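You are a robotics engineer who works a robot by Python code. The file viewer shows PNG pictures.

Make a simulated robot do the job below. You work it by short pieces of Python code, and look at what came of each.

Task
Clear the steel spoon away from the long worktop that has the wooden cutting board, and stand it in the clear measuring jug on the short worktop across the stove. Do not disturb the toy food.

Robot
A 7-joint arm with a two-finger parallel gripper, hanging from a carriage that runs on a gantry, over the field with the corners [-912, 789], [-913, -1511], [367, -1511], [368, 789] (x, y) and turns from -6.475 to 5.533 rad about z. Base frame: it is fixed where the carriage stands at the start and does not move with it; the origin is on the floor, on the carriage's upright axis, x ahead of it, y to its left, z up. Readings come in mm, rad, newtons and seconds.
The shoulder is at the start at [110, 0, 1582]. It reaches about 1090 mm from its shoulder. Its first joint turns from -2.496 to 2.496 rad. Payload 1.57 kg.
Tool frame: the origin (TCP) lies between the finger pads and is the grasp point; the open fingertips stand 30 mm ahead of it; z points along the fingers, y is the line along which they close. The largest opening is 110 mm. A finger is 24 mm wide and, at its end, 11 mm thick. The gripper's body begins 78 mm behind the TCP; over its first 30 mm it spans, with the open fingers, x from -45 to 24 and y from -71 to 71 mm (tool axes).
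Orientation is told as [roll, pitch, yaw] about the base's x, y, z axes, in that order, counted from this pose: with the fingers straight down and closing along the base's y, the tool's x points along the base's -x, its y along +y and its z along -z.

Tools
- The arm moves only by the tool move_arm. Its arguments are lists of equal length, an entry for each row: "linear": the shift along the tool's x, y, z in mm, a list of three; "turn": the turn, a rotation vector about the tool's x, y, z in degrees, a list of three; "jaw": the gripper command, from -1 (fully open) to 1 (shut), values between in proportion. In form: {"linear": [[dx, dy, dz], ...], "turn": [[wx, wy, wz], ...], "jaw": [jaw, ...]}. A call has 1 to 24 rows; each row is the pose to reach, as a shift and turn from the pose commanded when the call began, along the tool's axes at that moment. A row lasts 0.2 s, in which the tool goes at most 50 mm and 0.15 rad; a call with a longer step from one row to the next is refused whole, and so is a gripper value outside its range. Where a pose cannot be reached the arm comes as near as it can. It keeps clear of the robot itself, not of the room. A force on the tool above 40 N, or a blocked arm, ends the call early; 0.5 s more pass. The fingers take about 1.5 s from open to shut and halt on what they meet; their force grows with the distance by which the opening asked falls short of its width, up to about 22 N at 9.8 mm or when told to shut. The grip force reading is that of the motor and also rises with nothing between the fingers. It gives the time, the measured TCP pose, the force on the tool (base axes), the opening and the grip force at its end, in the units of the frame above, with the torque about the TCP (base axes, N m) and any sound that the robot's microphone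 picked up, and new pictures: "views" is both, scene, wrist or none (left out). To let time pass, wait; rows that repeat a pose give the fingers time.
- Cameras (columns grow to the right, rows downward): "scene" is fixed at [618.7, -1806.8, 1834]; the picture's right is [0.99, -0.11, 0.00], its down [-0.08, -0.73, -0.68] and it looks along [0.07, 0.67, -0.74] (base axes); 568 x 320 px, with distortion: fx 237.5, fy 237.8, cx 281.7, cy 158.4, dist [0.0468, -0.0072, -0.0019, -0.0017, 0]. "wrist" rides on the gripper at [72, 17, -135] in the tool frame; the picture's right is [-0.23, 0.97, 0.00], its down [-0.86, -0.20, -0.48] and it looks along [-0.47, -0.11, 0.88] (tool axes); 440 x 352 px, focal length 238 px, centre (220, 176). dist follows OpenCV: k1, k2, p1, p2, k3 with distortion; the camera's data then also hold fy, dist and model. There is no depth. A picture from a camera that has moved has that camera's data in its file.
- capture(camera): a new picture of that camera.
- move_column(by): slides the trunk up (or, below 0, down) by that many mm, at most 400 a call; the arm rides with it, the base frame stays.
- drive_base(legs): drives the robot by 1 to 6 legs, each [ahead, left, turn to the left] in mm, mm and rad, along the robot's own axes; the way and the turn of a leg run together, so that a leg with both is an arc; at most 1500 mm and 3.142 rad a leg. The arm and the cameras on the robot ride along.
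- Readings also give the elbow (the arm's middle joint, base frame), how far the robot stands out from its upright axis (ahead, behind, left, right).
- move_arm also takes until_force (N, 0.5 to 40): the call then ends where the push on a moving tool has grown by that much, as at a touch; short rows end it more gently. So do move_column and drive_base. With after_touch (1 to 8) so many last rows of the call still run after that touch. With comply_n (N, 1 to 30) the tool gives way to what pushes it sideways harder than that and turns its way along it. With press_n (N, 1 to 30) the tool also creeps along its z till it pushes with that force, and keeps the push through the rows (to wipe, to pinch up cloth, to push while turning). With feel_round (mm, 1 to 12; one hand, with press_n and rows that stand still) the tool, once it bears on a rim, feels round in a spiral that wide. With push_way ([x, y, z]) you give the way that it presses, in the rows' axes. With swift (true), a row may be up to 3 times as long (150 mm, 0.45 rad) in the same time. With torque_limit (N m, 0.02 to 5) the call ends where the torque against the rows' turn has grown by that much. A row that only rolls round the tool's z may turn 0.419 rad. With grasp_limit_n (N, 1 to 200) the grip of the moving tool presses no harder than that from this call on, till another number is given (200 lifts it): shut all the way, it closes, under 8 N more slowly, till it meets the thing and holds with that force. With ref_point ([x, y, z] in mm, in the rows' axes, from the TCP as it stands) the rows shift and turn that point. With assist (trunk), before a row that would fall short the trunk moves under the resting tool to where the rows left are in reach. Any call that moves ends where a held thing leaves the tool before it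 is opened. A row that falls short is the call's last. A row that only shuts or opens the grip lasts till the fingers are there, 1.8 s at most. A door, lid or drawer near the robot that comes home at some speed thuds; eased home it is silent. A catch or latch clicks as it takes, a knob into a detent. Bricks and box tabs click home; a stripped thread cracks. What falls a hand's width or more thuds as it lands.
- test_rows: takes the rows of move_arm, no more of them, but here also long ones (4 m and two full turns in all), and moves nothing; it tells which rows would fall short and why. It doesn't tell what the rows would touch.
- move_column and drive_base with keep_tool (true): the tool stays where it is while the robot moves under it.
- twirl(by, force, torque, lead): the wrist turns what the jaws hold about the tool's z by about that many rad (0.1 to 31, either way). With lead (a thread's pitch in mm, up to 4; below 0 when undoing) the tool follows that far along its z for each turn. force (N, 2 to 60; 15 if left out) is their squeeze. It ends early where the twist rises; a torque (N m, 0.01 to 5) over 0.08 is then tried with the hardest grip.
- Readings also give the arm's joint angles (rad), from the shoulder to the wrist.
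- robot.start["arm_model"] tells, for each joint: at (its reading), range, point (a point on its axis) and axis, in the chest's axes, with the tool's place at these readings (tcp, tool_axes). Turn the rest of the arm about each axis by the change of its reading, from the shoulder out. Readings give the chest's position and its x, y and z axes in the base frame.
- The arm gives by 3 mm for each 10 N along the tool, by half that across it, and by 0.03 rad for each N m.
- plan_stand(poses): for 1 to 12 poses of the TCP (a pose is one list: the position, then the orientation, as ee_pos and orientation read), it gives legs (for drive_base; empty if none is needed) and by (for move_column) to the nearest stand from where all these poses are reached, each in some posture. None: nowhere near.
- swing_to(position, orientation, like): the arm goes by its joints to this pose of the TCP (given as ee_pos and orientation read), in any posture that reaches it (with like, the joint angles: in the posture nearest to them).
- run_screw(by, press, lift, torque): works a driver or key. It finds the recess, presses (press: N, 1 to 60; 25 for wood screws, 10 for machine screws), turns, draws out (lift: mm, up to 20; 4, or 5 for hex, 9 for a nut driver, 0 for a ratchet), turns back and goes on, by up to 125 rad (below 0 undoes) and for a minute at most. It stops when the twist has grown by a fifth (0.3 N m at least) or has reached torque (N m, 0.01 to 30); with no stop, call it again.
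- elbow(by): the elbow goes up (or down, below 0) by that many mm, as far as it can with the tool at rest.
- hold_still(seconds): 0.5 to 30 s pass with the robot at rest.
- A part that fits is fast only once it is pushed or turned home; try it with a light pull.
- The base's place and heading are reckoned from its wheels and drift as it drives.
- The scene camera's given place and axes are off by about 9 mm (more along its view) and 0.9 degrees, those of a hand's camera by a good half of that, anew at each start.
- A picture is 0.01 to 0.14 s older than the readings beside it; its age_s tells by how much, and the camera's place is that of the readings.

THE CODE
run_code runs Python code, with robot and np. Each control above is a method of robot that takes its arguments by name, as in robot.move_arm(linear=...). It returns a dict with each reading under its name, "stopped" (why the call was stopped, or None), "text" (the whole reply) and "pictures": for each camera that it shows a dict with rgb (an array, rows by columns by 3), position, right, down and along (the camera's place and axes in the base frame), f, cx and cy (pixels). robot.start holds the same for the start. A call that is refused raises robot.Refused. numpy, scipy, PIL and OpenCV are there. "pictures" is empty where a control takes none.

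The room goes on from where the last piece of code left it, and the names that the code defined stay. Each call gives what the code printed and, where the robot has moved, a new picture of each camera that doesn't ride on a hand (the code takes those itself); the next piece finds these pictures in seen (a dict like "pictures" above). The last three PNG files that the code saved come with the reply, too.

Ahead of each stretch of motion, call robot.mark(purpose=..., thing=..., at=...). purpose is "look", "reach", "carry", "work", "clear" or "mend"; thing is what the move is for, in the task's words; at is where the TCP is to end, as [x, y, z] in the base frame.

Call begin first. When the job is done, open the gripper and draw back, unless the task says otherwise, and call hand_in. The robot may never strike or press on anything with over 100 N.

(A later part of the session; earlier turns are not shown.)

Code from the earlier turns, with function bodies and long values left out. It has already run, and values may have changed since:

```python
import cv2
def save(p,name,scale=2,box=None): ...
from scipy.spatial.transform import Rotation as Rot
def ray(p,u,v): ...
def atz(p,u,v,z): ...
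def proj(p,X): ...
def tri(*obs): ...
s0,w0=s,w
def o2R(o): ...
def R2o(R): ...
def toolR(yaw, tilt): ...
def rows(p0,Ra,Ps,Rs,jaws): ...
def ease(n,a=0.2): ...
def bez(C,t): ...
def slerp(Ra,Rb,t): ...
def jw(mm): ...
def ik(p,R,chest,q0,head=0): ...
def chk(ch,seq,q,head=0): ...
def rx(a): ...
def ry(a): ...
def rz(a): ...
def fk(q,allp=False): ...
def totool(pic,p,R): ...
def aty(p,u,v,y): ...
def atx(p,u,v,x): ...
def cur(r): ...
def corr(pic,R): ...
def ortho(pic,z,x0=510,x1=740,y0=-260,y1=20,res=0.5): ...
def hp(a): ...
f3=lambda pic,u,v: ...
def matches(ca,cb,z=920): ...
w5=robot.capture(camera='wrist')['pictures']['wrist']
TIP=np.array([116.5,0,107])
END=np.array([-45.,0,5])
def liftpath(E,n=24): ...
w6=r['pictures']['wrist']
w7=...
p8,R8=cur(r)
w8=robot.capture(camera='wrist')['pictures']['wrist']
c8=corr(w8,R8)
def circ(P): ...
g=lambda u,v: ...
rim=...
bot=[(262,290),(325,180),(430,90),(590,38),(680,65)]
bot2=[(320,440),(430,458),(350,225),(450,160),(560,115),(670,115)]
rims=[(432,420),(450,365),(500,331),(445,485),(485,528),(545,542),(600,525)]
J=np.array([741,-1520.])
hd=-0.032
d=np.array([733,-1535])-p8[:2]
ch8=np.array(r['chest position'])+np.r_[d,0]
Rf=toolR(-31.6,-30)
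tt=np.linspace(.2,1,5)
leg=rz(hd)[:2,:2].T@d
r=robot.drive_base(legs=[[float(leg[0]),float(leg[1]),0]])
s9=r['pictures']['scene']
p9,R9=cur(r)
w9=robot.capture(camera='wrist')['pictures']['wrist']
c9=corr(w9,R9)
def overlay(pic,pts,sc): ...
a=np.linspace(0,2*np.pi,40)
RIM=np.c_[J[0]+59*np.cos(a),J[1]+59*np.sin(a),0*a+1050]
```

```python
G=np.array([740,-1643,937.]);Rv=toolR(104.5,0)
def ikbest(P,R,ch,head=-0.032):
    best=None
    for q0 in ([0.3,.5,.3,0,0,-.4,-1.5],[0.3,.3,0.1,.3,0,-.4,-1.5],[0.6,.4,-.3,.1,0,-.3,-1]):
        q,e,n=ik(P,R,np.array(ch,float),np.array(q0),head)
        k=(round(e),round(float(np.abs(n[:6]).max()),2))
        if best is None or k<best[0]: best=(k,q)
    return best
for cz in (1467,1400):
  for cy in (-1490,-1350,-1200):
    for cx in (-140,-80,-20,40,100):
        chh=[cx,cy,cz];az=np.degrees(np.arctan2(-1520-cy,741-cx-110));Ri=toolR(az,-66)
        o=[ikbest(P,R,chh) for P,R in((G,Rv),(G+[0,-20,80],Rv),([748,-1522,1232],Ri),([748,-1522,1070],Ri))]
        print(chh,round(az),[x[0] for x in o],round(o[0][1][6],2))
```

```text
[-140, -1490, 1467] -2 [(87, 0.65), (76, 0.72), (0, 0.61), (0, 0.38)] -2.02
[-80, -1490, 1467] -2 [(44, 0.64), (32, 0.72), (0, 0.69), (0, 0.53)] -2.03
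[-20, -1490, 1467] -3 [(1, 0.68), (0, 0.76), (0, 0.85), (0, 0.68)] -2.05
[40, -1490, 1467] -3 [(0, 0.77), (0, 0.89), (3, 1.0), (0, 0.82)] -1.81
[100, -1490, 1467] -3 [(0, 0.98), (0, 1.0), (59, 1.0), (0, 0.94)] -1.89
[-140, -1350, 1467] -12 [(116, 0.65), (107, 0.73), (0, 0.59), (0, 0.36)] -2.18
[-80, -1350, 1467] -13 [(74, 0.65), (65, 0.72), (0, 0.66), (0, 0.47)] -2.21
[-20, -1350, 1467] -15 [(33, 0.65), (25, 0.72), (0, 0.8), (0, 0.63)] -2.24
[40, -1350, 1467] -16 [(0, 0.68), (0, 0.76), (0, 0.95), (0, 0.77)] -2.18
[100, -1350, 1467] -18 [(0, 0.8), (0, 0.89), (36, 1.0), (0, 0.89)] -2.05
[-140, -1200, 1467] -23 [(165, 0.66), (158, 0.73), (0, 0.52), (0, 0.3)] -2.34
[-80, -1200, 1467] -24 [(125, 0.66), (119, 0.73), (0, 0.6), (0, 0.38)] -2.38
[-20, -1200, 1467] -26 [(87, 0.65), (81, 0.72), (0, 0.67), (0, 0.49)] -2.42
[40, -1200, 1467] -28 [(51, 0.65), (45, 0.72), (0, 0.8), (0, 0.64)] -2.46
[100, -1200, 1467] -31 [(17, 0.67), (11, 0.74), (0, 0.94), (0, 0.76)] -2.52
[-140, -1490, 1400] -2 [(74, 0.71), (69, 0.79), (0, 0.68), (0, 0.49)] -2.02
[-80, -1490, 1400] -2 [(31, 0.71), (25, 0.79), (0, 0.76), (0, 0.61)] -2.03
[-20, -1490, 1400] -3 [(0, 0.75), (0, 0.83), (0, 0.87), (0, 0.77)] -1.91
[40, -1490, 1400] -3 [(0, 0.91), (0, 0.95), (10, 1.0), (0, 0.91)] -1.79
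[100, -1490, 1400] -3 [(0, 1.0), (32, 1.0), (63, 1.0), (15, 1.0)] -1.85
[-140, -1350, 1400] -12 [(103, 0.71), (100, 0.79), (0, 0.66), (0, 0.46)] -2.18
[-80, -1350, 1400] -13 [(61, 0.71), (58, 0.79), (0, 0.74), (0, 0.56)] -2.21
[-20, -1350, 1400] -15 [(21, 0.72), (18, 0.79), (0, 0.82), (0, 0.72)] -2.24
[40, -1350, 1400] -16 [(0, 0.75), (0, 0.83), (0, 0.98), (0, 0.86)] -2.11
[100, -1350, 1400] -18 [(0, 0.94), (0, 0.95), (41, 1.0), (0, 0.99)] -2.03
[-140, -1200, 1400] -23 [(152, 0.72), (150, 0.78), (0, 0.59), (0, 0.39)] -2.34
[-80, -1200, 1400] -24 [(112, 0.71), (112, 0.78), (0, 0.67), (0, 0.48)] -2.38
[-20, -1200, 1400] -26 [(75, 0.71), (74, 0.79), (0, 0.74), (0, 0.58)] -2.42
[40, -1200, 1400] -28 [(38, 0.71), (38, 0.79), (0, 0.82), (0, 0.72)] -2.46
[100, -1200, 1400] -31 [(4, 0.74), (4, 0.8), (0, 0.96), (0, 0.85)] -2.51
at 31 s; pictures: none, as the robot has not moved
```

```python
def route(seq,chh,head,q,show=True):
    for P,R in seq:
        q,e,n=ik(P,R,np.array(chh,float),q,head)
        pts=fk(q,True)[2]@rz(head).T+chh
        D=np.concatenate([np.linspace(a,b,6) for a,b in zip(pts[:-2],pts[1:-1])]+[[P-R[:,2]*k for k in (110,140)]])
        cab=np.hypot(np.maximum(0,790-D[:,0]),np.maximum(0,1293-D[:,2])).min()-55
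        ket=np.linalg.norm(D-[600,-1140,1060],axis=1).min()-55-120
        if show: print(np.array(P).round(),'err',round(e),'n',n.round(2).tolist(),'cab',round(cab),'ket',round(ket))
    return q
h=np.radians(31);S=G[:2]-650*np.array([np.cos(np.radians(-24)),np.sin(np.radians(-24))]);CH=np.r_[S-110*np.array([np.cos(h),np.sin(h)]),1467];print(S,CH)
for hdg in (-25,-40,-55):
    Ri=toolR(hdg,-68);tt=np.linspace(0,1,9);print(hdg,Rot.from_matrix(Rv.T@Ri).magnitude())
    seq=[(G,Rv)]+list(zip(bez([G+[0,-5,60],[720,-1650,1150],[720,-1620,1260],[738,-1520,1240]],tt),slerp(Rv,Ri,tt)))+[([745,-1524,1070],Ri)]
    route(seq,CH,h,np.array([.7,.5,.3,0,0,-.4,-2.2]))
```

```text
[  146.2 -1378.6] [   51.9 -1435.3  1467. ]
-25 2.4186699895267028
[  740. -1643.   937.] err 0 n [0.24, 0.58, 0.39, -0.27, 0.05, -0.73, -0.78] cab 46 ket 257
[  740. -1648.   997.] err 0 n [0.19, 0.6, 0.54, -0.22, 0.06, -0.81, -0.8] cab 18 ket 256
[  735. -1648.  1037.] err 0 n [0.26, 0.42, 0.52, 0.15, 0.19, -0.96, -0.67] cab 39 ket 278
[  731. -1646.  1076.] err 0 n [0.31, 0.34, 0.55, 0.31, 0.29, -0.97, -0.54] cab 70 ket 302
[  728. -1641.  1116.] err 0 n [0.36, 0.28, 0.58, 0.45, 0.37, -0.93, -0.42] cab 86 ket 318
[  725. -1633.  1155.] err 0 n [0.39, 0.22, 0.6, 0.58, 0.41, -0.86, -0.29] cab 89 ket 331
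[  725. -1618.  1192.] err 0 n [0.42, 0.17, 0.6, 0.72, 0.4, -0.8, -0.16] cab 95 ket 340
[  726. -1594.  1223.] err 0 n [0.42, 0.12, 0.6, 0.86, 0.34, -0.78, -0.01] cab 100 ket 325
[  731. -1559.  1241.] err 0 n [0.37, 0.06, 0.54, 0.97, 0.21, -0.82, 0.11] cab 98 ket 283
[  738. -1520.  1240.] err 0 n [0.23, 0.02, -0.5, 0.95, -0.26, -0.69, -0.1] cab 90 ket 107
[  745 -1524  1070] err 0 n [0.29, -0.17, -0.34, 0.74, -0.18, -0.46, 0.0] cab 173 ket 128
-40 2.6305621643742625
[  740. -1643.   937.] err 0 n [0.24, 0.58, 0.39, -0.27, 0.05, -0.73, -0.78] cab 46 ket 257
[  740. -1648.   997.] err 0 n [0.19, 0.6, 0.54, -0.22, 0.06, -0.81, -0.8] cab 18 ket 256
[  735. -1648.  1037.] err 0 n [0.26, 0.4, 0.53, 0.18, 0.2, -0.96, -0.65] cab 44 ket 279
[  731. -1646.  1076.] err 0 n [0.31, 0.31, 0.57, 0.36, 0.3, -0.95, -0.51] cab 77 ket 304
[  728. -1641.  1116.] err 0 n [0.36, 0.24, 0.6, 0.52, 0.36, -0.9, -0.38] cab 91 ket 320
[  725. -1633.  1155.] err 0 n [0.39, 0.18, 0.61, 0.67, 0.37, -0.84, -0.24] cab 93 ket 333
[  725. -1618.  1192.] err 0 n [0.41, 0.13, 0.61, 0.81, 0.33, -0.81, -0.09] cab 97 ket 334
[  726. -1594.  1223.] err 0 n [0.38, 0.09, 0.58, 0.92, 0.24, -0.84, 0.05] cab 97 ket 305
[  731. -1559.  1241.] err 0 n [0.27, 0.07, -0.54, 0.93, -0.29, -0.74, -0.17] cab 90 ket 111
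[  738. -1520.  1240.] err 0 n [0.2, 0.07, -0.5, 0.83, -0.4, -0.64, 0.02] cab 76 ket 83
[  745 -1524  1070] err 0 n [0.25, -0.1, -0.38, 0.65, -0.37, -0.48, 0.16] cab 165 ket 70
-55 2.845468107008614
[  740. -1643.   937.] err 0 n [0.24, 0.58, 0.39, -0.27, 0.05, -0.73, -0.78] cab 46 ket 257
[  740. -1648.   997.] err 0 n [0.19, 0.6, 0.54, -0.22, 0.06, -0.81, -0.8] cab 18 ket 256
[  735. -1648.  1037.] err 0 n [0.27, 0.37, 0.54, 0.22, 0.21, -0.96, -0.64] cab 48 ket 280
[  731. -1646.  1076.] err 0 n [0.31, 0.27, 0.58, 0.41, 0.3, -0.94, -0.48] cab 83 ket 306
[  728. -1641.  1116.] err 0 n [0.35, 0.2, 0.61, 0.58, 0.34, -0.88, -0.33] cab 95 ket 322
[  725. -1633.  1155.] err 0 n [0.38, 0.14, 0.62, 0.73, 0.32, -0.84, -0.18] cab 95 ket 333
[  725. -1618.  1192.] err 0 n [0.38, 0.1, 0.6, 0.86, 0.25, -0.85, -0.04] cab 95 ket 316
[  726. -1594.  1223.] err 0 n [0.31, 0.08, -0.56, 0.89, -0.3, -0.76, -0.25] cab 90 ket 120
[  731. -1559.  1241.] err 0 n [0.23, 0.1, -0.52, 0.83, -0.4, -0.68, -0.07] cab 77 ket 89
[  738. -1520.  1240.] err 0 n [0.19, 0.14, -0.47, 0.67, -0.51, -0.68, 0.14] cab 56 ket 62
[  745 -1524  1070] err 0 n [0.22, 0.0, -0.36, 0.51, -0.48, -0.59, 0.3] cab 153 ket 20
at 31 s; pictures: none, as the robot has not moved
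```

```python
q9=np.array(r['joint angles']);ch9=np.array(r['chest position'])
PA=np.array([505,-1362,1000.]);RA=toolR(71.7,0);print(Rot.from_matrix(R9.T@RA).magnitude())
n=17;t=ease(n,.18)
Ps=bez([p9,[540,-1445,1130],PA],t);Rs=slerp(R9,RA,t)
route(list(zip(Ps,Rs))[::2],ch9,-0.032,q9)
rwA=rows(p9,R9,Ps,Rs,1+(jw(40)-1)*np.clip(t*1.5+.35,0,1));print(robot.test_rows(**rwA)['text'])
def arc(c0,h0,c1,th):
    chord=np.array(c1)-c0; k=(th/2)/np.sin(th/2) if abs(th)>1e-6 else 1
    return np.r_[k*rz(-(h0+th/2))[:2,:2]@chord,th]
def arcpath(c0,h0,leg,rel,n=10):
    out=[]
    for f_ in np.linspace(.1,1,n):
        th=leg[2]*f_;k=np.sin(th/2)/(th/2) if abs(th)>1e-6 else 1
        c=c0+k*f_*rz(h0+th/2)[:2,:2]@leg[:2];out.append(np.r_[c,c+rz(h0+th)[:2,:2]@rel])
    return np.array(out)
rel=rz(0.032)[:2,:2]@(PA-ch9)[:2]
leg=arc(ch9[:2],-0.032,CH[:2]+[-135,-35],h+0.032);print(leg);print(arcpath(ch9[:2],-0.032,leg,rel))
```

```text
1.9099194484361832
[  573. -1531.  1252.] err 0 n [0.39, 0.67, 0.23, 0.01, 0.18, -0.75, -0.2] cab 225 ket 236
[  567. -1514.  1228.] err 0 n [0.39, 0.66, 0.24, 0.01, 0.19, -0.78, -0.26] cab 230 ket 234
[  557. -1489.  1192.] err 0 n [0.39, 0.64, 0.27, -0.01, 0.19, -0.82, -0.35] cab 236 ket 230
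[  547. -1464.  1156.] err 0 n [0.37, 0.64, 0.31, -0.03, 0.18, -0.85, -0.44] cab 242 ket 208
[  537. -1440.  1119.] err 0 n [0.33, 0.63, 0.37, -0.07, 0.16, -0.87, -0.53] cab 247 ket 179
[  527. -1416.  1083.] err 0 n [0.28, 0.62, 0.44, -0.1, 0.14, -0.88, -0.62] cab 254 ket 147
[  517. -1391.  1046.] err 0 n [0.23, 0.6, 0.51, -0.12, 0.11, -0.87, -0.7] cab 251 ket 114
[  508. -1370.  1012.] err 0 n [0.19, 0.55, 0.56, -0.1, 0.1, -0.87, -0.76] cab 239 ket 83
[  505. -1362.  1000.] err 0 n [0.18, 0.51, 0.57, -0.08, 0.09, -0.88, -0.78] cab 236 ket 72
every row is in reach
[-292.5 -604.8    0.6]
[[   16.5  -880.7   505.8 -1395.2]
 [   -9.5  -942.6   508.6 -1428.3]
 [  -31.8 -1006.    513.2 -1461.2]
 [  -50.5 -1070.5   519.7 -1493.7]
 [  -65.5 -1136.    528.  -1525.8]
 [  -76.7 -1202.2   538.2 -1557.5]
 [  -84.  -1269.    550.1 -1588.4]
 [  -87.6 -1336.1   563.9 -1618.7]
 [  -87.3 -1403.2   579.3 -1648. ]
 [  -83.1 -1470.3   596.4 -1676.5]]
at 31 s; pictures: scene
```

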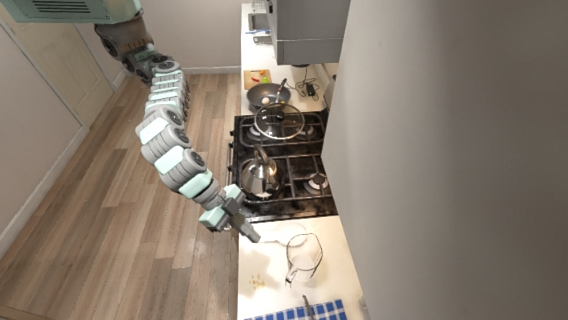

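```python
robot.mark(purpose='mend',thing='steel spoon',at=[615,-1677,1000])
r=robot.move_arm(**rwA);print(r['text'])
pA,RAm=cur(r)
if not r['stopped'] and np.linalg.norm(pA-PA)<8:
    chA=np.array(r['chest position'])
    leg=arc(chA[:2],-0.032,CH[:2]+[-118,-35],h+0.032)
    r=robot.drive_base(legs=[leg.tolist()]);print(r['text'])
p10,R10=cur(r)
w10=robot.capture(camera='wrist')['pictures']['wrist'];c10=corr(w10,R10)
s10=robot.capture(camera='scene')['pictures']['scene']
save(overlay(c10,RIM,3),'w.png',1);save(s10,'a.png',6,(190,150,380,320))
```

```text
time_s: 35.2
ee_pos: [503.6, -1359.8, 1001.9]
orientation: [-0.002, -0.002, 1.253]
force: [-0.2, -0.7, 0.4]
torque: [0.02, 0.04, 0.0]
gripper_width: 40.3
gripper_force: 0.0
joint angles: [0.819, 0.349, 0.117, 0.234, 0.129, -0.665, -2.251]
elbow: [386.4, -1175.9, 1252.5]
joints allow a turn about the tool's z of: [5.411, -0.698]
trunk travel left (down, up): [-485.0, 110.0]
robot x, y, heading: [46.4, -819.7, -0.032]
stands out: [539.0, 140.0, 107.0, 615.0]
chest position: [45.9, -820.3, 1467.4]
chest axes: [[0.9995, -0.031, 0.0], [0.031, 0.9995, 0.0], [0.0, 0.0, 1.0]]
time_s: 38.9
ee_pos: [605.6, -1693.7, 1002.1]
orientation: [0.0, -0.003, 1.796]
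force: [0.2, 0.2, -0.3]
torque: [-0.01, -0.04, -0.01]
gripper_width: 40.3
gripper_force: 0.0
joint angles: [0.819, 0.349, 0.117, 0.234, 0.129, -0.663, -2.251]
elbow: [409.1, -1597.7, 1250.6]
trunk travel left (down, up): [-485.0, 110.0]
robot x, y, heading: [-65.8, -1465.7, 0.516]
stands out: [539.0, 140.0, 107.0, 615.0]
chest position: [-66.6, -1466.8, 1466.0]
chest axes: [[0.8721, 0.4894, 0.0], [-0.4894, 0.8721, 0.0001], [0.0, -0.0001, 1.0]]
at 39 s; pictures: scene, w.png, a.png
```

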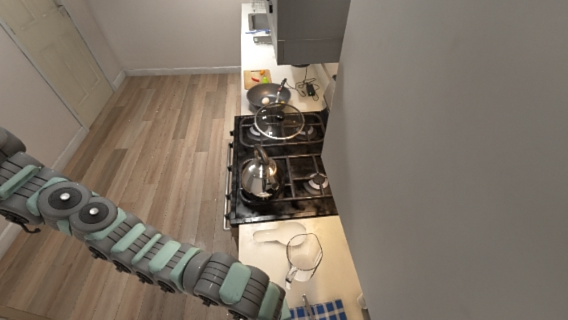

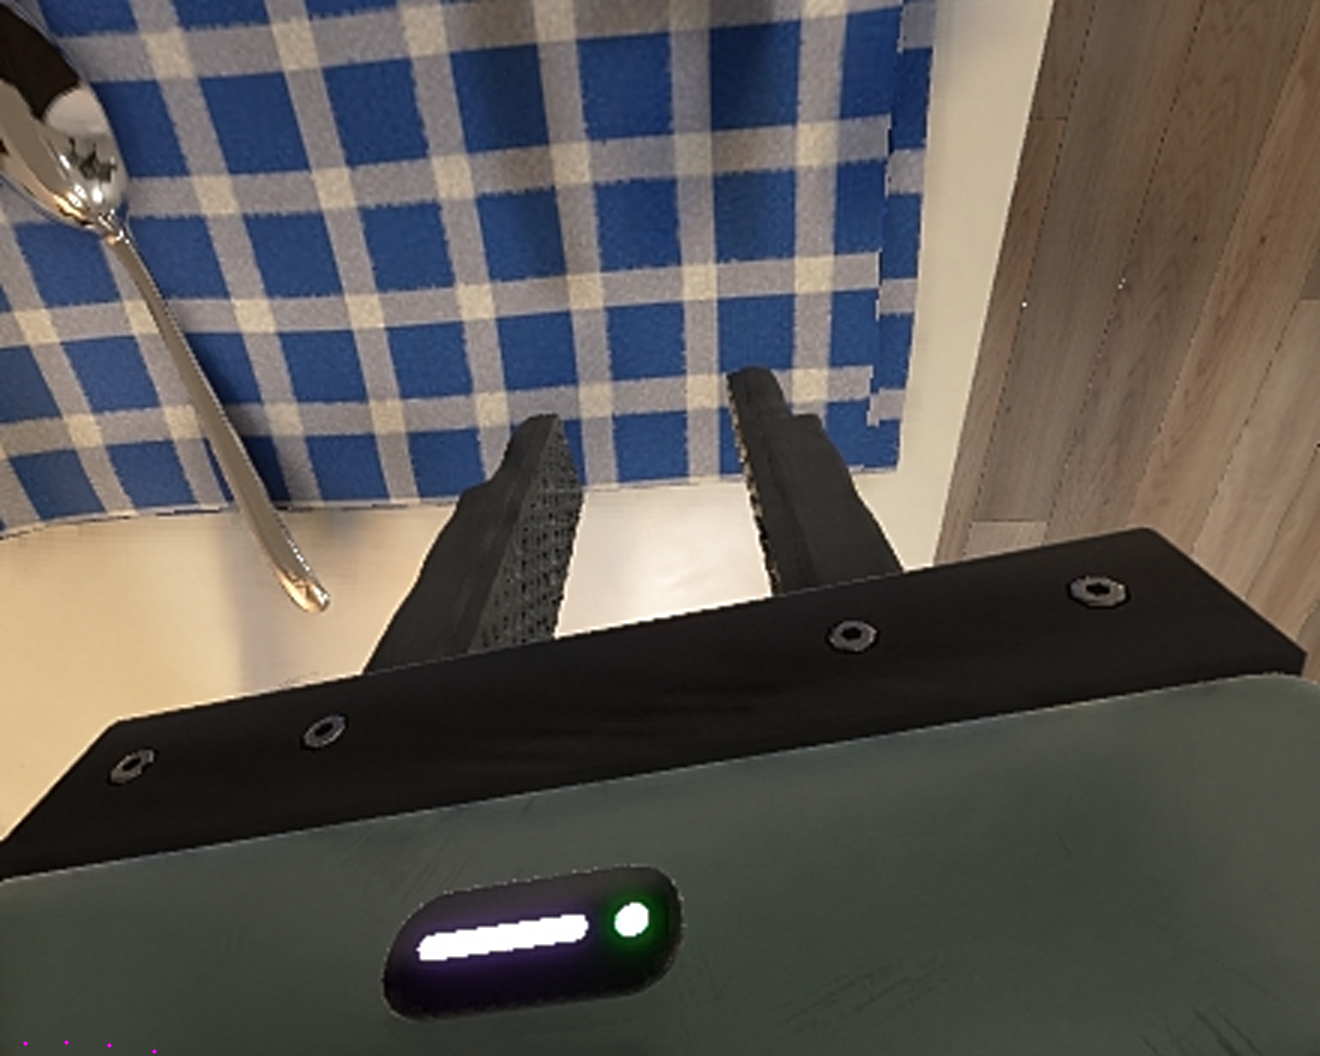

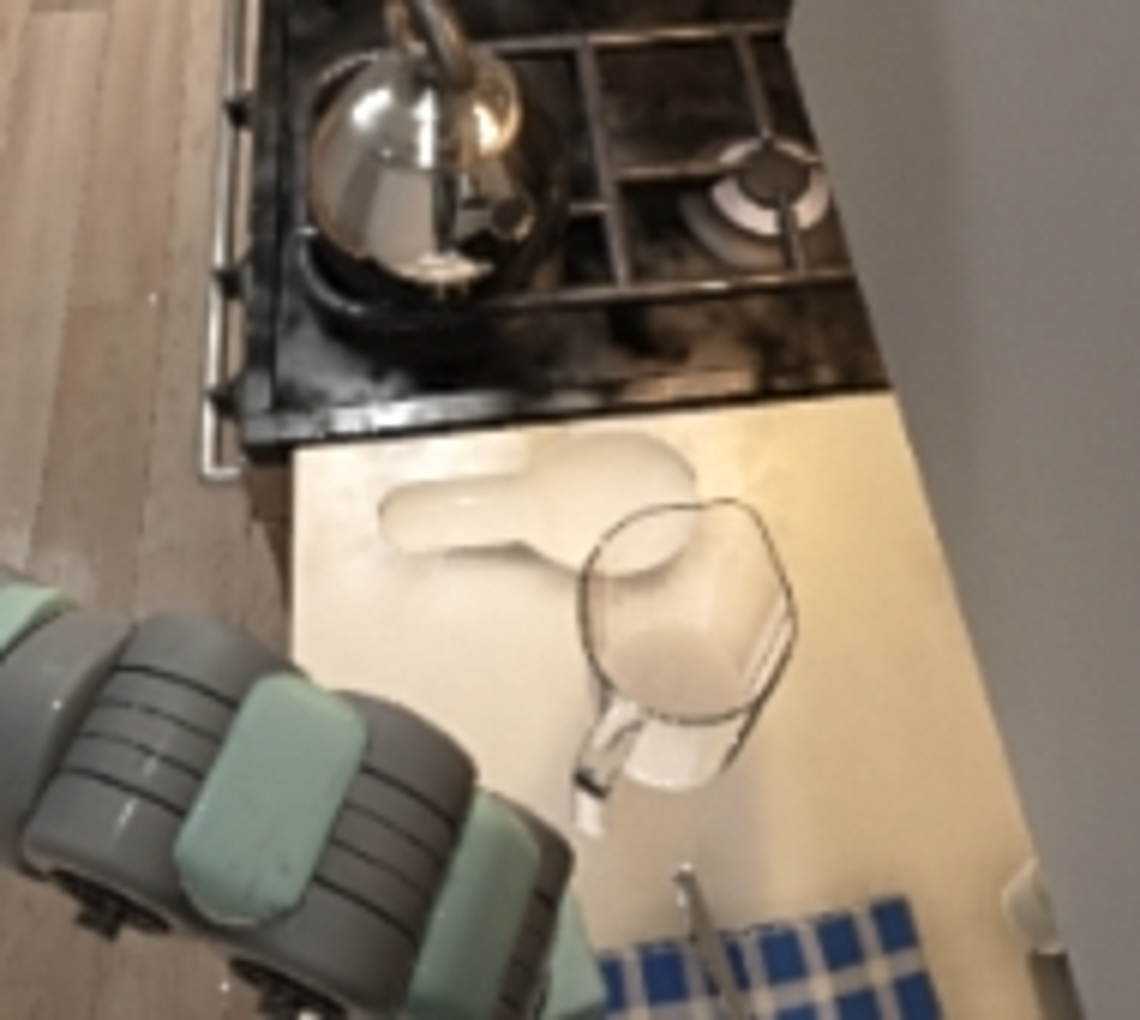

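```python
for z in (905,912,920):
    print(z,{n:atz(*f3(c10,u,v),z).round(1).tolist()[:2] for n,(u,v) in dict(end=(318,610),edge=(258,512),neck=(113,232),tip=(0,0),cloth=(896,472),e1=(935,560),e2=(1051,0),ce1=(225,512),ce2=(300,508)).items()})
save(w10,'w.png',10,(40,120,140,215))
```

```text
905 {'end': [739.3, -1595.2], 'edge': [750.9, -1638.6], 'neck': [768.3, -1733.2], 'tip': [776.8, -1789.7], 'cloth': [521.5, -1653.6], 'e1': [501.3, -1617.3], 'e2': [501.7, -1788.3], 'ce1': [762.9, -1638.6], 'ce2': [735.2, -1640.1]}
912 {'end': [735.2, -1600.1], 'edge': [746.4, -1642.2], 'neck': [763.3, -1733.9], 'tip': [771.5, -1788.7], 'cloth': [524.0, -1656.7], 'e1': [504.4, -1621.6], 'e2': [504.8, -1787.4], 'ce1': [758.1, -1642.2], 'ce2': [731.2, -1643.7]}
920 {'end': [730.4, -1605.8], 'edge': [741.3, -1646.3], 'neck': [757.6, -1734.8], 'tip': [765.5, -1787.6], 'cloth': [526.8, -1660.3], 'e1': [507.9, -1626.4], 'e2': [508.3, -1786.3], 'ce1': [752.5, -1646.3], 'ce2': [726.6, -1647.8]}
at 39 s; pictures: w.png
```

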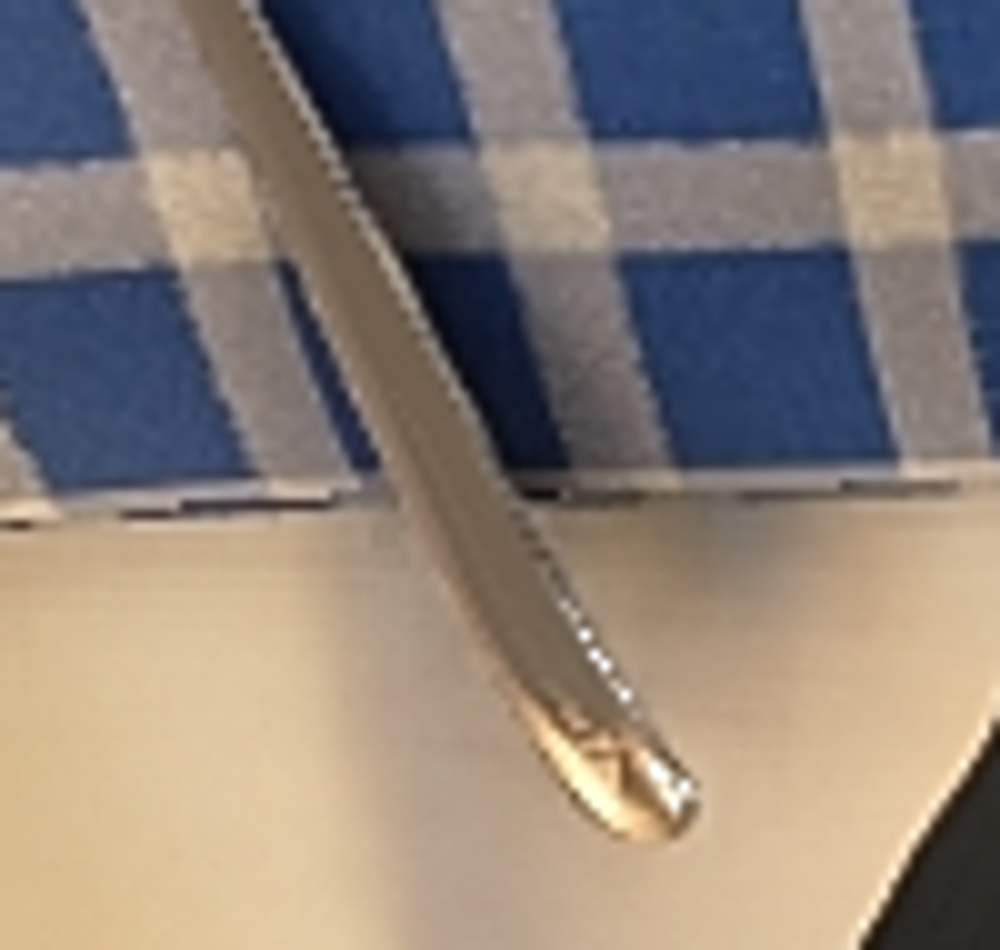

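```python
hd=0.512;leg=rz(hd)[:2,:2].T@np.array([107,15.])
robot.mark(purpose='mend',thing='steel spoon',at=[713,-1679,1002])
r=robot.drive_base(legs=[[float(leg[0]),float(leg[1]),0]]);print(r['text'])
p11,R11=cur(r)
w11=robot.capture(camera='wrist')['pictures']['wrist'];c11=corr(w11,R11)
save(w11,'w.png',3)
box=(690,810,-1800,-1580)
save(np.hstack([ortho(c,915,*box) for c in (c9,c10,c11)]),'a.png',2)
```

```text
time_s: 40.3
ee_pos: [711.7, -1678.2, 1001.9]
orientation: [-0.001, -0.001, 1.794]
force: [0.3, -0.1, 0.0]
torque: [0.01, 0.02, -0.01]
gripper_width: 40.3
gripper_force: 0.0
joint angles: [0.819, 0.349, 0.117, 0.234, 0.129, -0.663, -2.251]
elbow: [519.5, -1581.8, 1250.6]
trunk travel left (down, up): [-485.0, 110.0]
robot x, y, heading: [42.4, -1450.8, 0.511]
stands out: [539.0, 140.0, 107.0, 615.0]
chest position: [40.9, -1450.7, 1467.1]
chest axes: [[0.8722, 0.4892, 0.0], [-0.4892, 0.8722, 0.0], [0.0, 0.0, 1.0]]
at 40 s; pictures: scene, w.png, a.png
```

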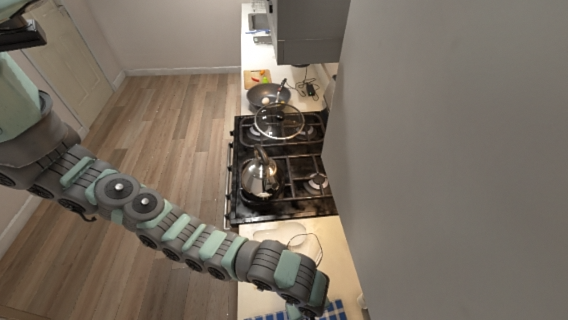

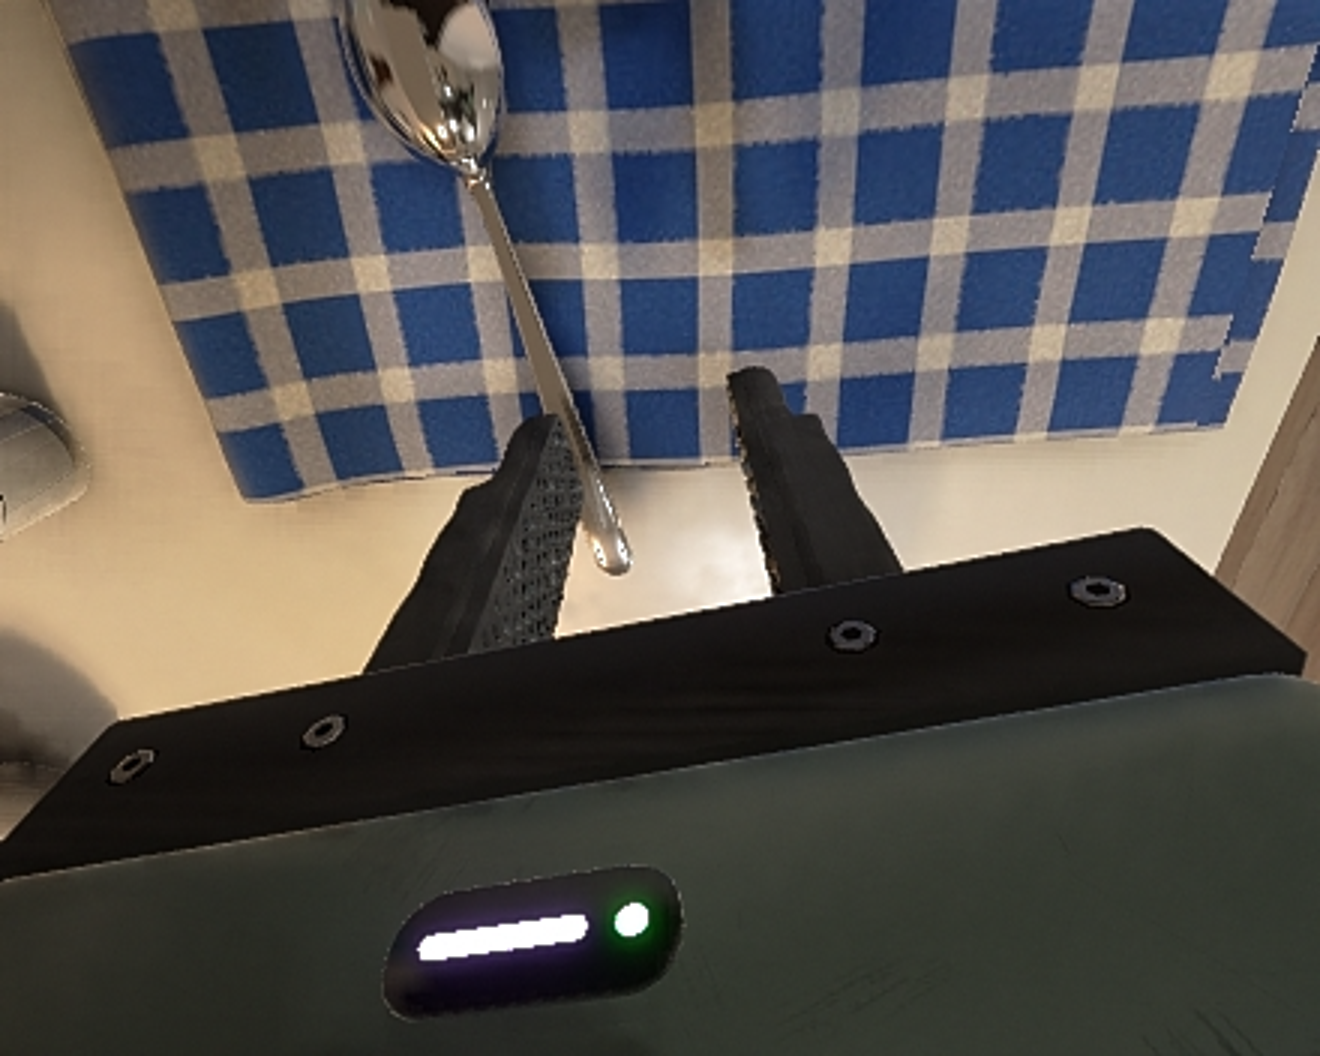

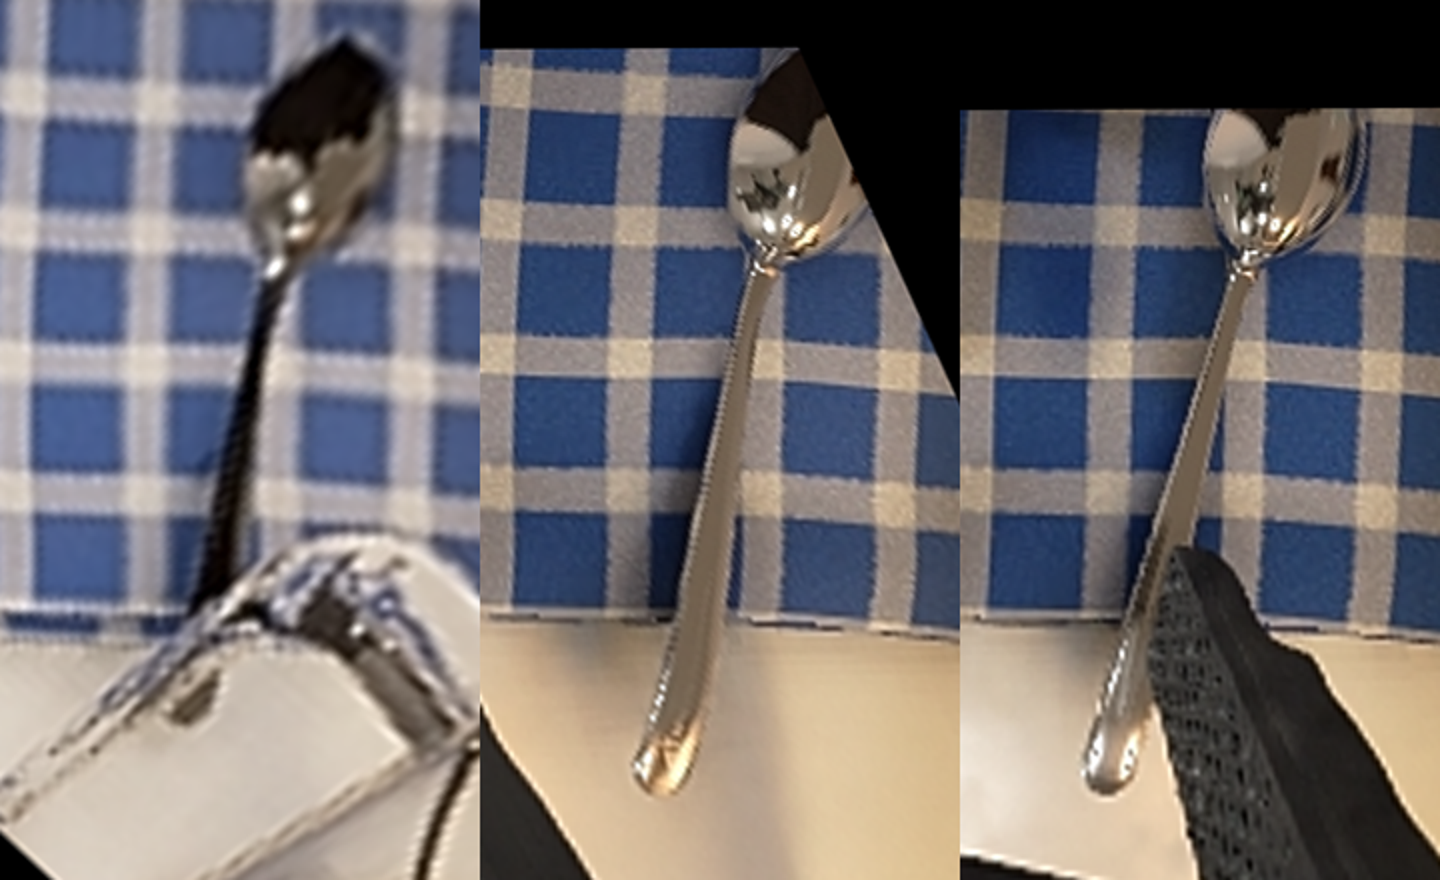

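```python
box=(715,775,-1720,-1600)
ims=[]
for z in (922,927,932):
    A=np.hstack([ortho(c,z,*box,res=.25) for c in (c10,c11)]).copy()
    for y in range(0,480,80): cv2.line(A,(0,y),(479,y),(0,255,0),1)
    ims.append(A)
save(np.hstack(ims),'a.png',1.3)
for row,a_,b_ in ((270,764,1242),(400,736,1206),(500,721,1181),(540,715,1171),(740,675,1117),(790,657,1104)):
    A=[690+(a_-480)/4,-1800+row/4,915];B=[690+(b_-960)/4,-1800+row/4,915]
    print(tri((c10,*proj(c10,A)[0]),(c11,*proj(c11,B)[0])))
for bx in ((700,732,-1690,-1650),(755,790,-1700,-1668)):
    print(bx,max((np.corrcoef(hp(ortho(c10,z,*bx)).ravel(),hp(ortho(c11,z,*bx)).ravel())[0,1],z) for z in np.arange(900,930,.5)))
```

```text
(array([  760.2, -1732.6,   916.1]), [0.0, 0.0])
(array([  750.5, -1701.1,   920.1]), [0.2, 0.2])
(array([  743.6, -1678.4,   925. ]), [0.3, 0.3])
(array([  741. , -1669.5,   926.9]), [0.4, 0.4])
(array([  727.6, -1626.1,   933.3]), [0.6, 0.6])
(array([  724.8, -1613.2,   931.1]), [0.5, 0.5])
(700, 732, -1690, -1650) (np.float64(0.8863893328589226), np.float64(915.5))
(755, 790, -1700, -1668) (np.float64(0.933362276651898), np.float64(914.0))
at 40 s; pictures: a.png
```

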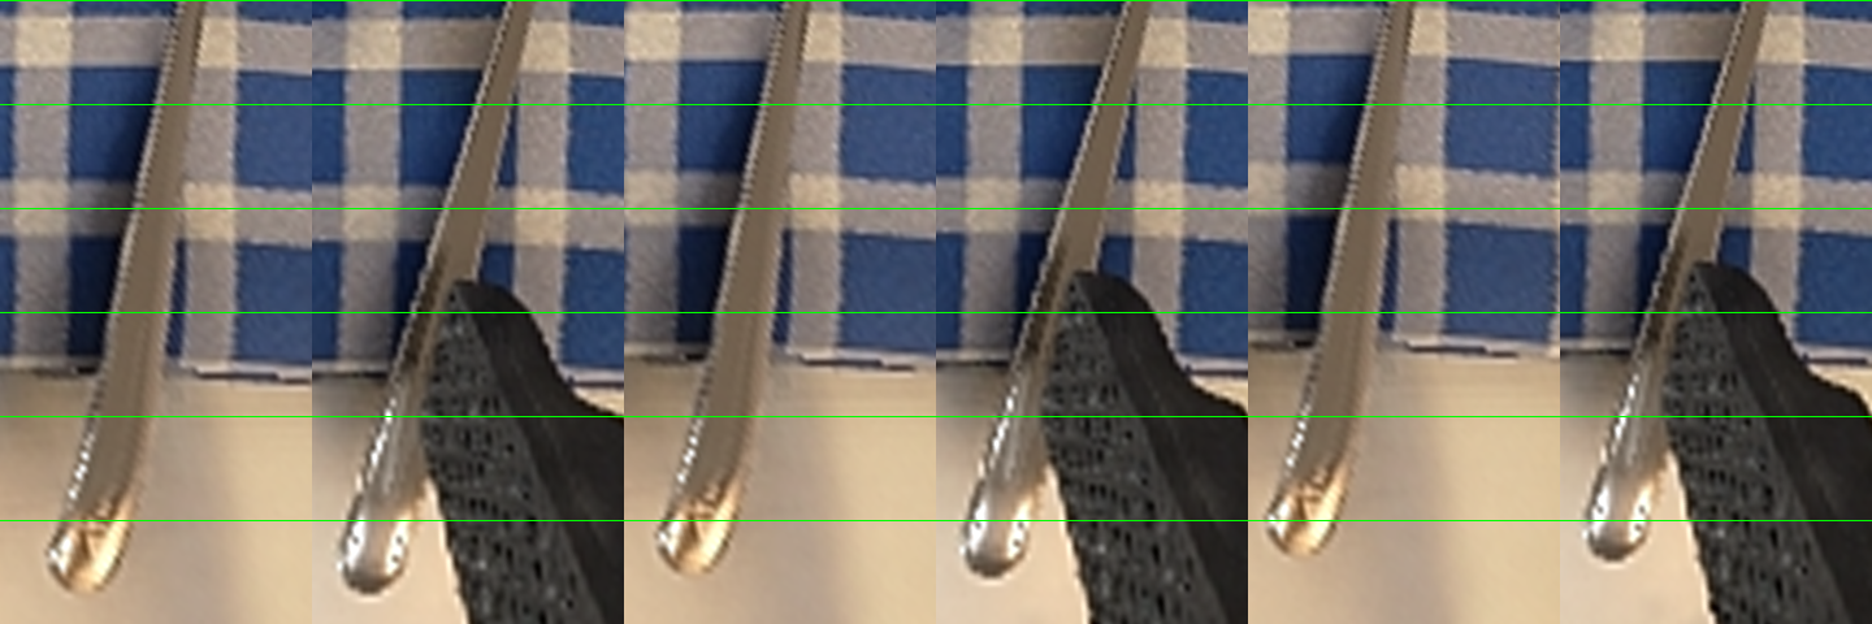

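```python
G=np.array([738.6,-1662,948.]);Rv=toolR(106.5,0)
t=ease(6,.25);Ps=bez([p11,[738,-1664,990],[738.6,-1662,975],G],t)
rw=rows(p11,R11,Ps,slerp(R11,Rv,t*1.5),jw(40)+(jw(32)-jw(40))*np.clip(t*2,0,1))
tr=robot.test_rows(**rw);print(tr['text'])
if 'every row' in tr['text']:
    robot.mark(purpose='mend',thing='steel spoon',at=G.tolist())
    r=robot.move_arm(**rw,until_force=4);print(r['text'])
    p12,R12=cur(r);w12=robot.capture(camera='wrist')['pictures']['wrist'];c12=corr(w12,R12)
    save(overlay(c12,[[760.2,-1732.6,916.1],[750.5,-1701.1,920.1],[741,-1669.5,926.9],[738.6,-1662,928.5],[727.6,-1626.1,933.3]],3),'w.png',1)
```

```text
every row is in reach
time_s: 43.3
ee_pos: [738.8, -1662.9, 949.5]
orientation: [0.0, -0.003, 1.858]
force: [-0.2, -0.3, 2.7]
torque: [-0.01, 0.03, -0.02]
gripper_width: 31.5
gripper_force: 0.2
joint angles: [0.791, 0.391, 0.093, 0.12, 0.072, -0.553, -2.306]
elbow: [544.2, -1571.1, 1254.6]
joints allow a turn about the tool's z of: [5.236, -0.698]
trunk travel left (down, up): [-485.0, 110.0]
robot x, y, heading: [42.8, -1450.8, 0.511]
stands out: [570.0, 140.0, 107.0, 616.0]
chest position: [41.4, -1450.7, 1467.2]
chest axes: [[0.8722, 0.4892, 0.0001], [-0.4892, 0.8722, -0.0001], [-0.0001, 0.0001, 1.0]]
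at 43 s; pictures: scene, w.png
```

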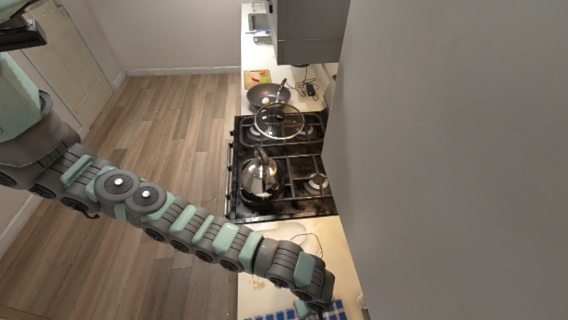

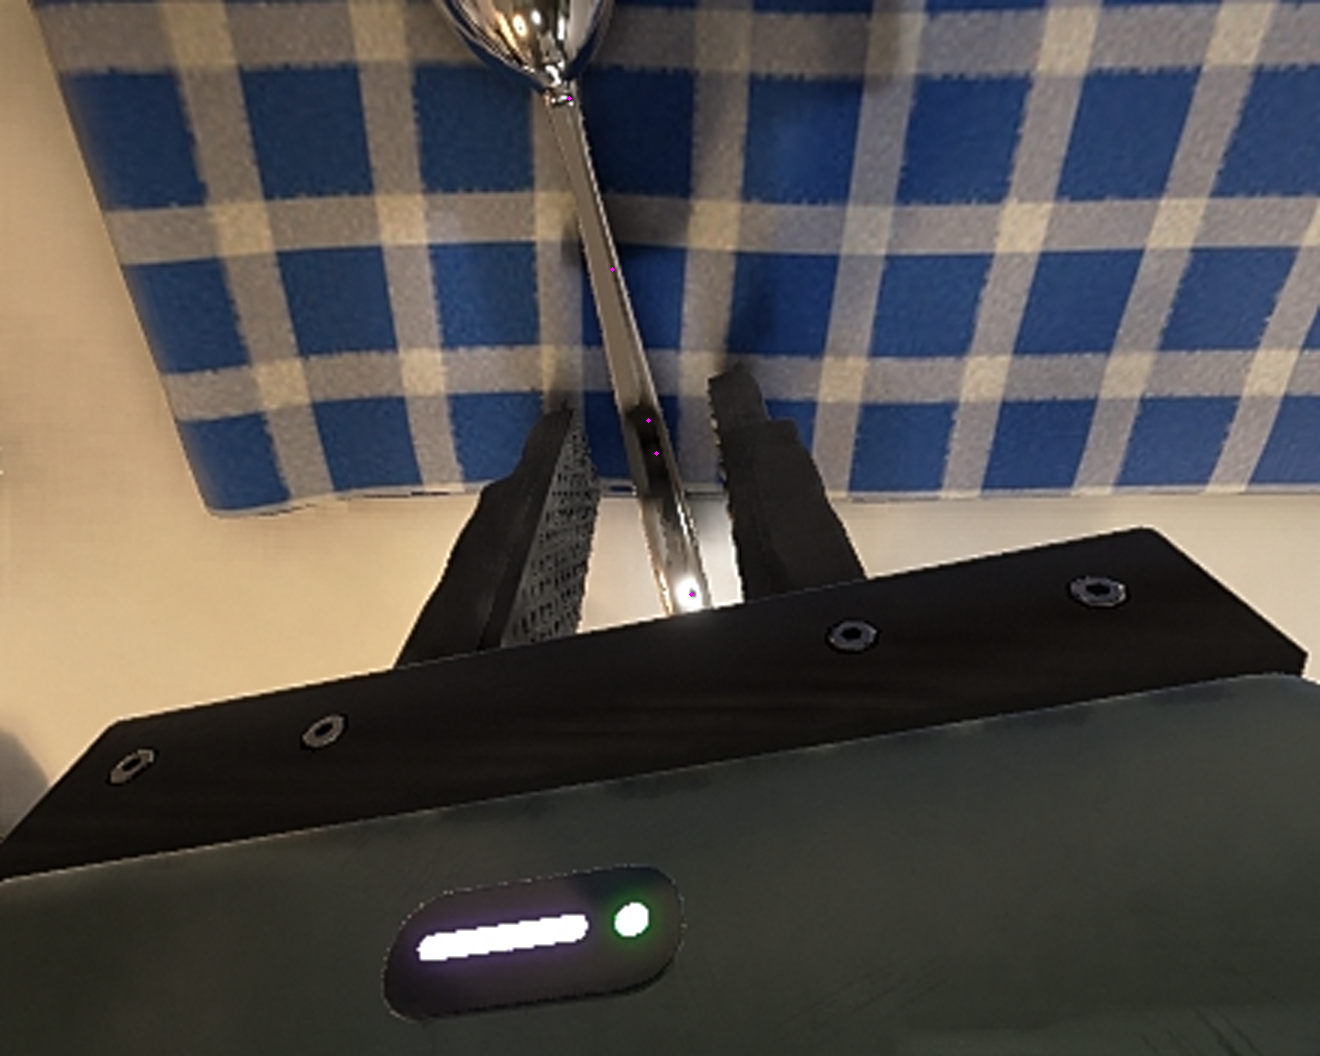

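```python
r=robot.move_arm(linear=[[0,-.5,-1.5]]*2,turn=[[0,0,0]]*2,jaw=[1,1]);print(r['text'])
p13,R13=cur(r);w13=robot.capture(camera='wrist')['pictures']['wrist'];save(w13,'w.png',3)
q13=np.array(r['joint angles']);ch13=np.array(r['chest position'])
TIP=R12.T@(np.array([777,-1790,917])-p12);END=R12.T@(np.array([724.5,-1612,931])-p12);print(TIP,END)
for hdg,til in ((-35,-60),(-35,-55),(-45,-58)):
    Ri=toolR(hdg,til);n=24;t=ease(n,.12)
    top=np.r_[J,1075]-Ri@TIP
    Ps=bez([p13,p13+[0,-10,130],[715,-1650,1230],top],t);Rs=slerp(R13,Ri,np.r_[np.zeros(3),ease(n-3,.1)])
    print(hdg,til,top,Rot.from_matrix(R13.T@Ri).magnitude())
    route(list(zip(Ps,Rs))[1::2],ch13,.511,q13)
    print(robot.test_rows(**rows(p13,R13,Ps,Rs,1))['text'])
print(np.array([np.r_[P,P+R@TIP] for P,R in zip(Ps,Rs)]))
```

```text
time_s: 45.0
ee_pos: [739.5, -1661.9, 949.9]
orientation: [0.0, -0.001, 1.862]
force: [0.0, 0.0, 1.4]
torque: [-0.01, 0.05, 0.01]
gripper_width: 10.4
gripper_force: 18.5
joint angles: [0.791, 0.391, 0.093, 0.12, 0.073, -0.553, -2.306]
elbow: [544.2, -1571.1, 1254.6]
joints allow a turn about the tool's z of: [5.236, -0.698]
trunk travel left (down, up): [-485.0, 110.0]
robot x, y, heading: [42.8, -1450.8, 0.511]
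stands out: [571.0, 140.0, 107.0, 616.0]
chest position: [41.4, -1450.7, 1467.1]
chest axes: [[0.8722, 0.4892, 0.0001], [-0.4892, 0.8722, -0.0001], [-0.0002, 0.0, 1.0]]
[132.8  -0.6  32.1] [-52.8  -0.7  18.7]
-35 -60 [  773.  -1541.6  1206.1] 2.5650736123146425
[  739. -1663.   961.] err 0 n [0.23, 0.61, 0.38, -0.28, 0.04, -0.74, -0.8] cab 33 ket 281
[  739. -1664.   990.] err 0 n [0.2, 0.6, 0.49, -0.23, 0.06, -0.79, -0.8] cab 25 ket 276
[  738. -1664.  1022.] err 0 n [0.23, 0.46, 0.5, 0.06, 0.15, -0.92, -0.7] cab 34 ket 285
[  736. -1662.  1054.] err 0 n [0.27, 0.38, 0.52, 0.23, 0.23, -0.95, -0.59] cab 58 ket 305
[  735. -1658.  1085.] err 0 n [0.3, 0.31, 0.56, 0.36, 0.3, -0.94, -0.47] cab 76 ket 320
[  734. -1652.  1116.] err 0 n [0.33, 0.26, 0.59, 0.49, 0.34, -0.9, -0.35] cab 84 ket 331
[  735. -1642.  1147.] err 0 n [0.35, 0.21, 0.6, 0.6, 0.35, -0.86, -0.23] cab 82 ket 339
[  738. -1627.  1174.] err 0 n [0.35, 0.17, 0.61, 0.71, 0.33, -0.84, -0.11] cab 80 ket 343
[  744. -1605.  1196.] err 0 n [0.33, 0.14, 0.61, 0.8, 0.27, -0.84, 0.01] cab 75 ket 319
[  755. -1578.  1207.] err 0 n [0.28, 0.1, 0.55, 0.85, 0.16, -0.88, 0.11] cab 65 ket 283
[  768. -1551.  1208.] err 0 n [0.27, 0.11, -0.54, 0.77, -0.32, -0.72, -0.07] cab 51 ket 112
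[  773. -1542.  1206.] err 0 n [0.25, 0.12, -0.52, 0.73, -0.35, -0.69, 0.01] cab 45 ket 101
every row is in reach
-35 -55 [  782.2 -1548.1  1202.2] 2.550705028939421
[  739. -1663.   961.] err 0 n [0.23, 0.61, 0.38, -0.28, 0.04, -0.74, -0.8] cab 33 ket 281
[  739. -1664.   990.] err 0 n [0.2, 0.61, 0.49, -0.23, 0.06, -0.79, -0.8] cab 25 ket 276
[  738. -1664.  1021.] err 0 n [0.23, 0.47, 0.51, 0.05, 0.14, -0.92, -0.7] cab 33 ket 283
[  737. -1662.  1053.] err 0 n [0.26, 0.39, 0.52, 0.22, 0.22, -0.96, -0.59] cab 53 ket 302
[  736. -1659.  1084.] err 0 n [0.29, 0.33, 0.56, 0.35, 0.29, -0.95, -0.47] cab 71 ket 317
[  735. -1653.  1115.] err 0 n [0.32, 0.28, 0.59, 0.46, 0.33, -0.92, -0.35] cab 78 ket 327
[  736. -1643.  1145.] err 0 n [0.33, 0.24, 0.61, 0.57, 0.34, -0.89, -0.23] cab 75 ket 334
[  740. -1629.  1172.] err 0 n [0.33, 0.2, 0.63, 0.68, 0.33, -0.87, -0.11] cab 72 ket 337
[  748. -1608.  1194.] err 0 n [0.31, 0.18, 0.63, 0.76, 0.28, -0.87, 0.01] cab 66 ket 326
[  761. -1582.  1205.] err 0 n [0.27, 0.15, 0.6, 0.8, 0.19, -0.9, 0.11] cab 53 ket 293
[  776. -1557.  1204.] err 0 n [0.29, 0.16, -0.56, 0.73, -0.32, -0.76, -0.06] cab 38 ket 119
[  782. -1548.  1202.] err 0 n [0.27, 0.16, -0.54, 0.69, -0.35, -0.74, 0.0] cab 31 ket 108
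every row is in reach
-45 -58 [  772.  -1550.1  1204.6] 2.710291764538627
[  739. -1663.   961.] err 0 n [0.23, 0.61, 0.38, -0.28, 0.04, -0.74, -0.8] cab 33 ket 281
[  739. -1664.   990.] err 0 n [0.2, 0.6, 0.49, -0.22, 0.06, -0.79, -0.8] cab 26 ket 275
[  738. -1664.  1021.] err 0 n [0.23, 0.45, 0.5, 0.08, 0.15, -0.92, -0.69] cab 36 ket 285
[  736. -1662.  1052.] err 0 n [0.27, 0.36, 0.53, 0.26, 0.23, -0.95, -0.57] cab 60 ket 305
[  735. -1659.  1083.] err 0 n [0.3, 0.29, 0.57, 0.39, 0.29, -0.93, -0.45] cab 79 ket 320
[  734. -1653.  1113.] err 0 n [0.32, 0.24, 0.6, 0.52, 0.32, -0.9, -0.32] cab 86 ket 331
[  735. -1645.  1143.] err 0 n [0.33, 0.19, 0.61, 0.63, 0.32, -0.87, -0.2] cab 83 ket 338
[  737. -1631.  1171.] err 0 n [0.33, 0.16, 0.62, 0.74, 0.29, -0.86, -0.07] cab 79 ket 338
[  743. -1611.  1194.] err 0 n [0.3, 0.14, 0.61, 0.81, 0.22, -0.89, 0.05] cab 72 ket 313
[  754. -1585.  1206.] err 0 n [0.3, 0.14, -0.57, 0.78, -0.32, -0.78, -0.15] cab 59 ket 129
[  767. -1559.  1207.] err 0 n [0.26, 0.15, -0.53, 0.7, -0.38, -0.72, 0.0] cab 42 ket 102
[  772. -1550.  1205.] err 0 n [0.25, 0.17, -0.51, 0.65, -0.41, -0.72, 0.08] cab 34 ket 92
every row is in reach
[[  739.5 -1662.1   952.6   778.2 -1789.1   920.4]
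 [  739.4 -1662.7   960.7   778.2 -1789.7   928.4]
 [  739.2 -1663.4   974.1   778.  -1790.4   941.9]
 [  738.9 -1663.9   989.7   774.3 -1791.7   956.8]
 [  738.3 -1664.1  1005.2   763.8 -1793.8   970.4]
 [  737.7 -1663.9  1020.7   749.2 -1794.5   982.3]
 [  737.1 -1663.4  1036.3   734.8 -1793.1   993.3]
 [  736.4 -1662.4  1051.8   720.9 -1789.4  1003.6]
 [  735.7 -1661.   1067.2   707.8 -1783.4  1013.2]
 [  735.1 -1659.1  1082.7   695.8 -1775.2  1022.2]
 [  734.6 -1656.6  1098.    685.3 -1764.8  1030.8]
 [  734.3 -1653.4  1113.2   676.4 -1752.4  1038.9]
 [  734.3 -1649.5  1128.3   669.4 -1737.9  1046.8]
 [  734.6 -1644.6  1143.    664.6 -1721.5  1054.4]
 [  735.4 -1638.5  1157.3   662.2 -1703.2  1061.7]
 [  736.9 -1631.1  1170.9   662.5 -1682.9  1068.7]
 [  739.3 -1622.1  1183.3   665.7 -1660.8  1074.9]
 [  742.8 -1611.2  1193.8   672.  -1636.8  1079.8]
 [  747.7 -1598.7  1201.5   681.6 -1611.5  1082.7]
 [  753.7 -1585.1  1206.1   694.1 -1585.7  1083.1]
 [  760.5 -1571.2  1207.5   709.2 -1560.3  1081.3]
 [  766.8 -1559.4  1206.5   725.3 -1538.1  1078.1]
 [  770.7 -1552.4  1205.2   737.  -1524.4  1075.8]
 [  772.  -1550.1  1204.6   741.  -1520.   1075. ]]
at 45 s; pictures: scene, w.png
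```

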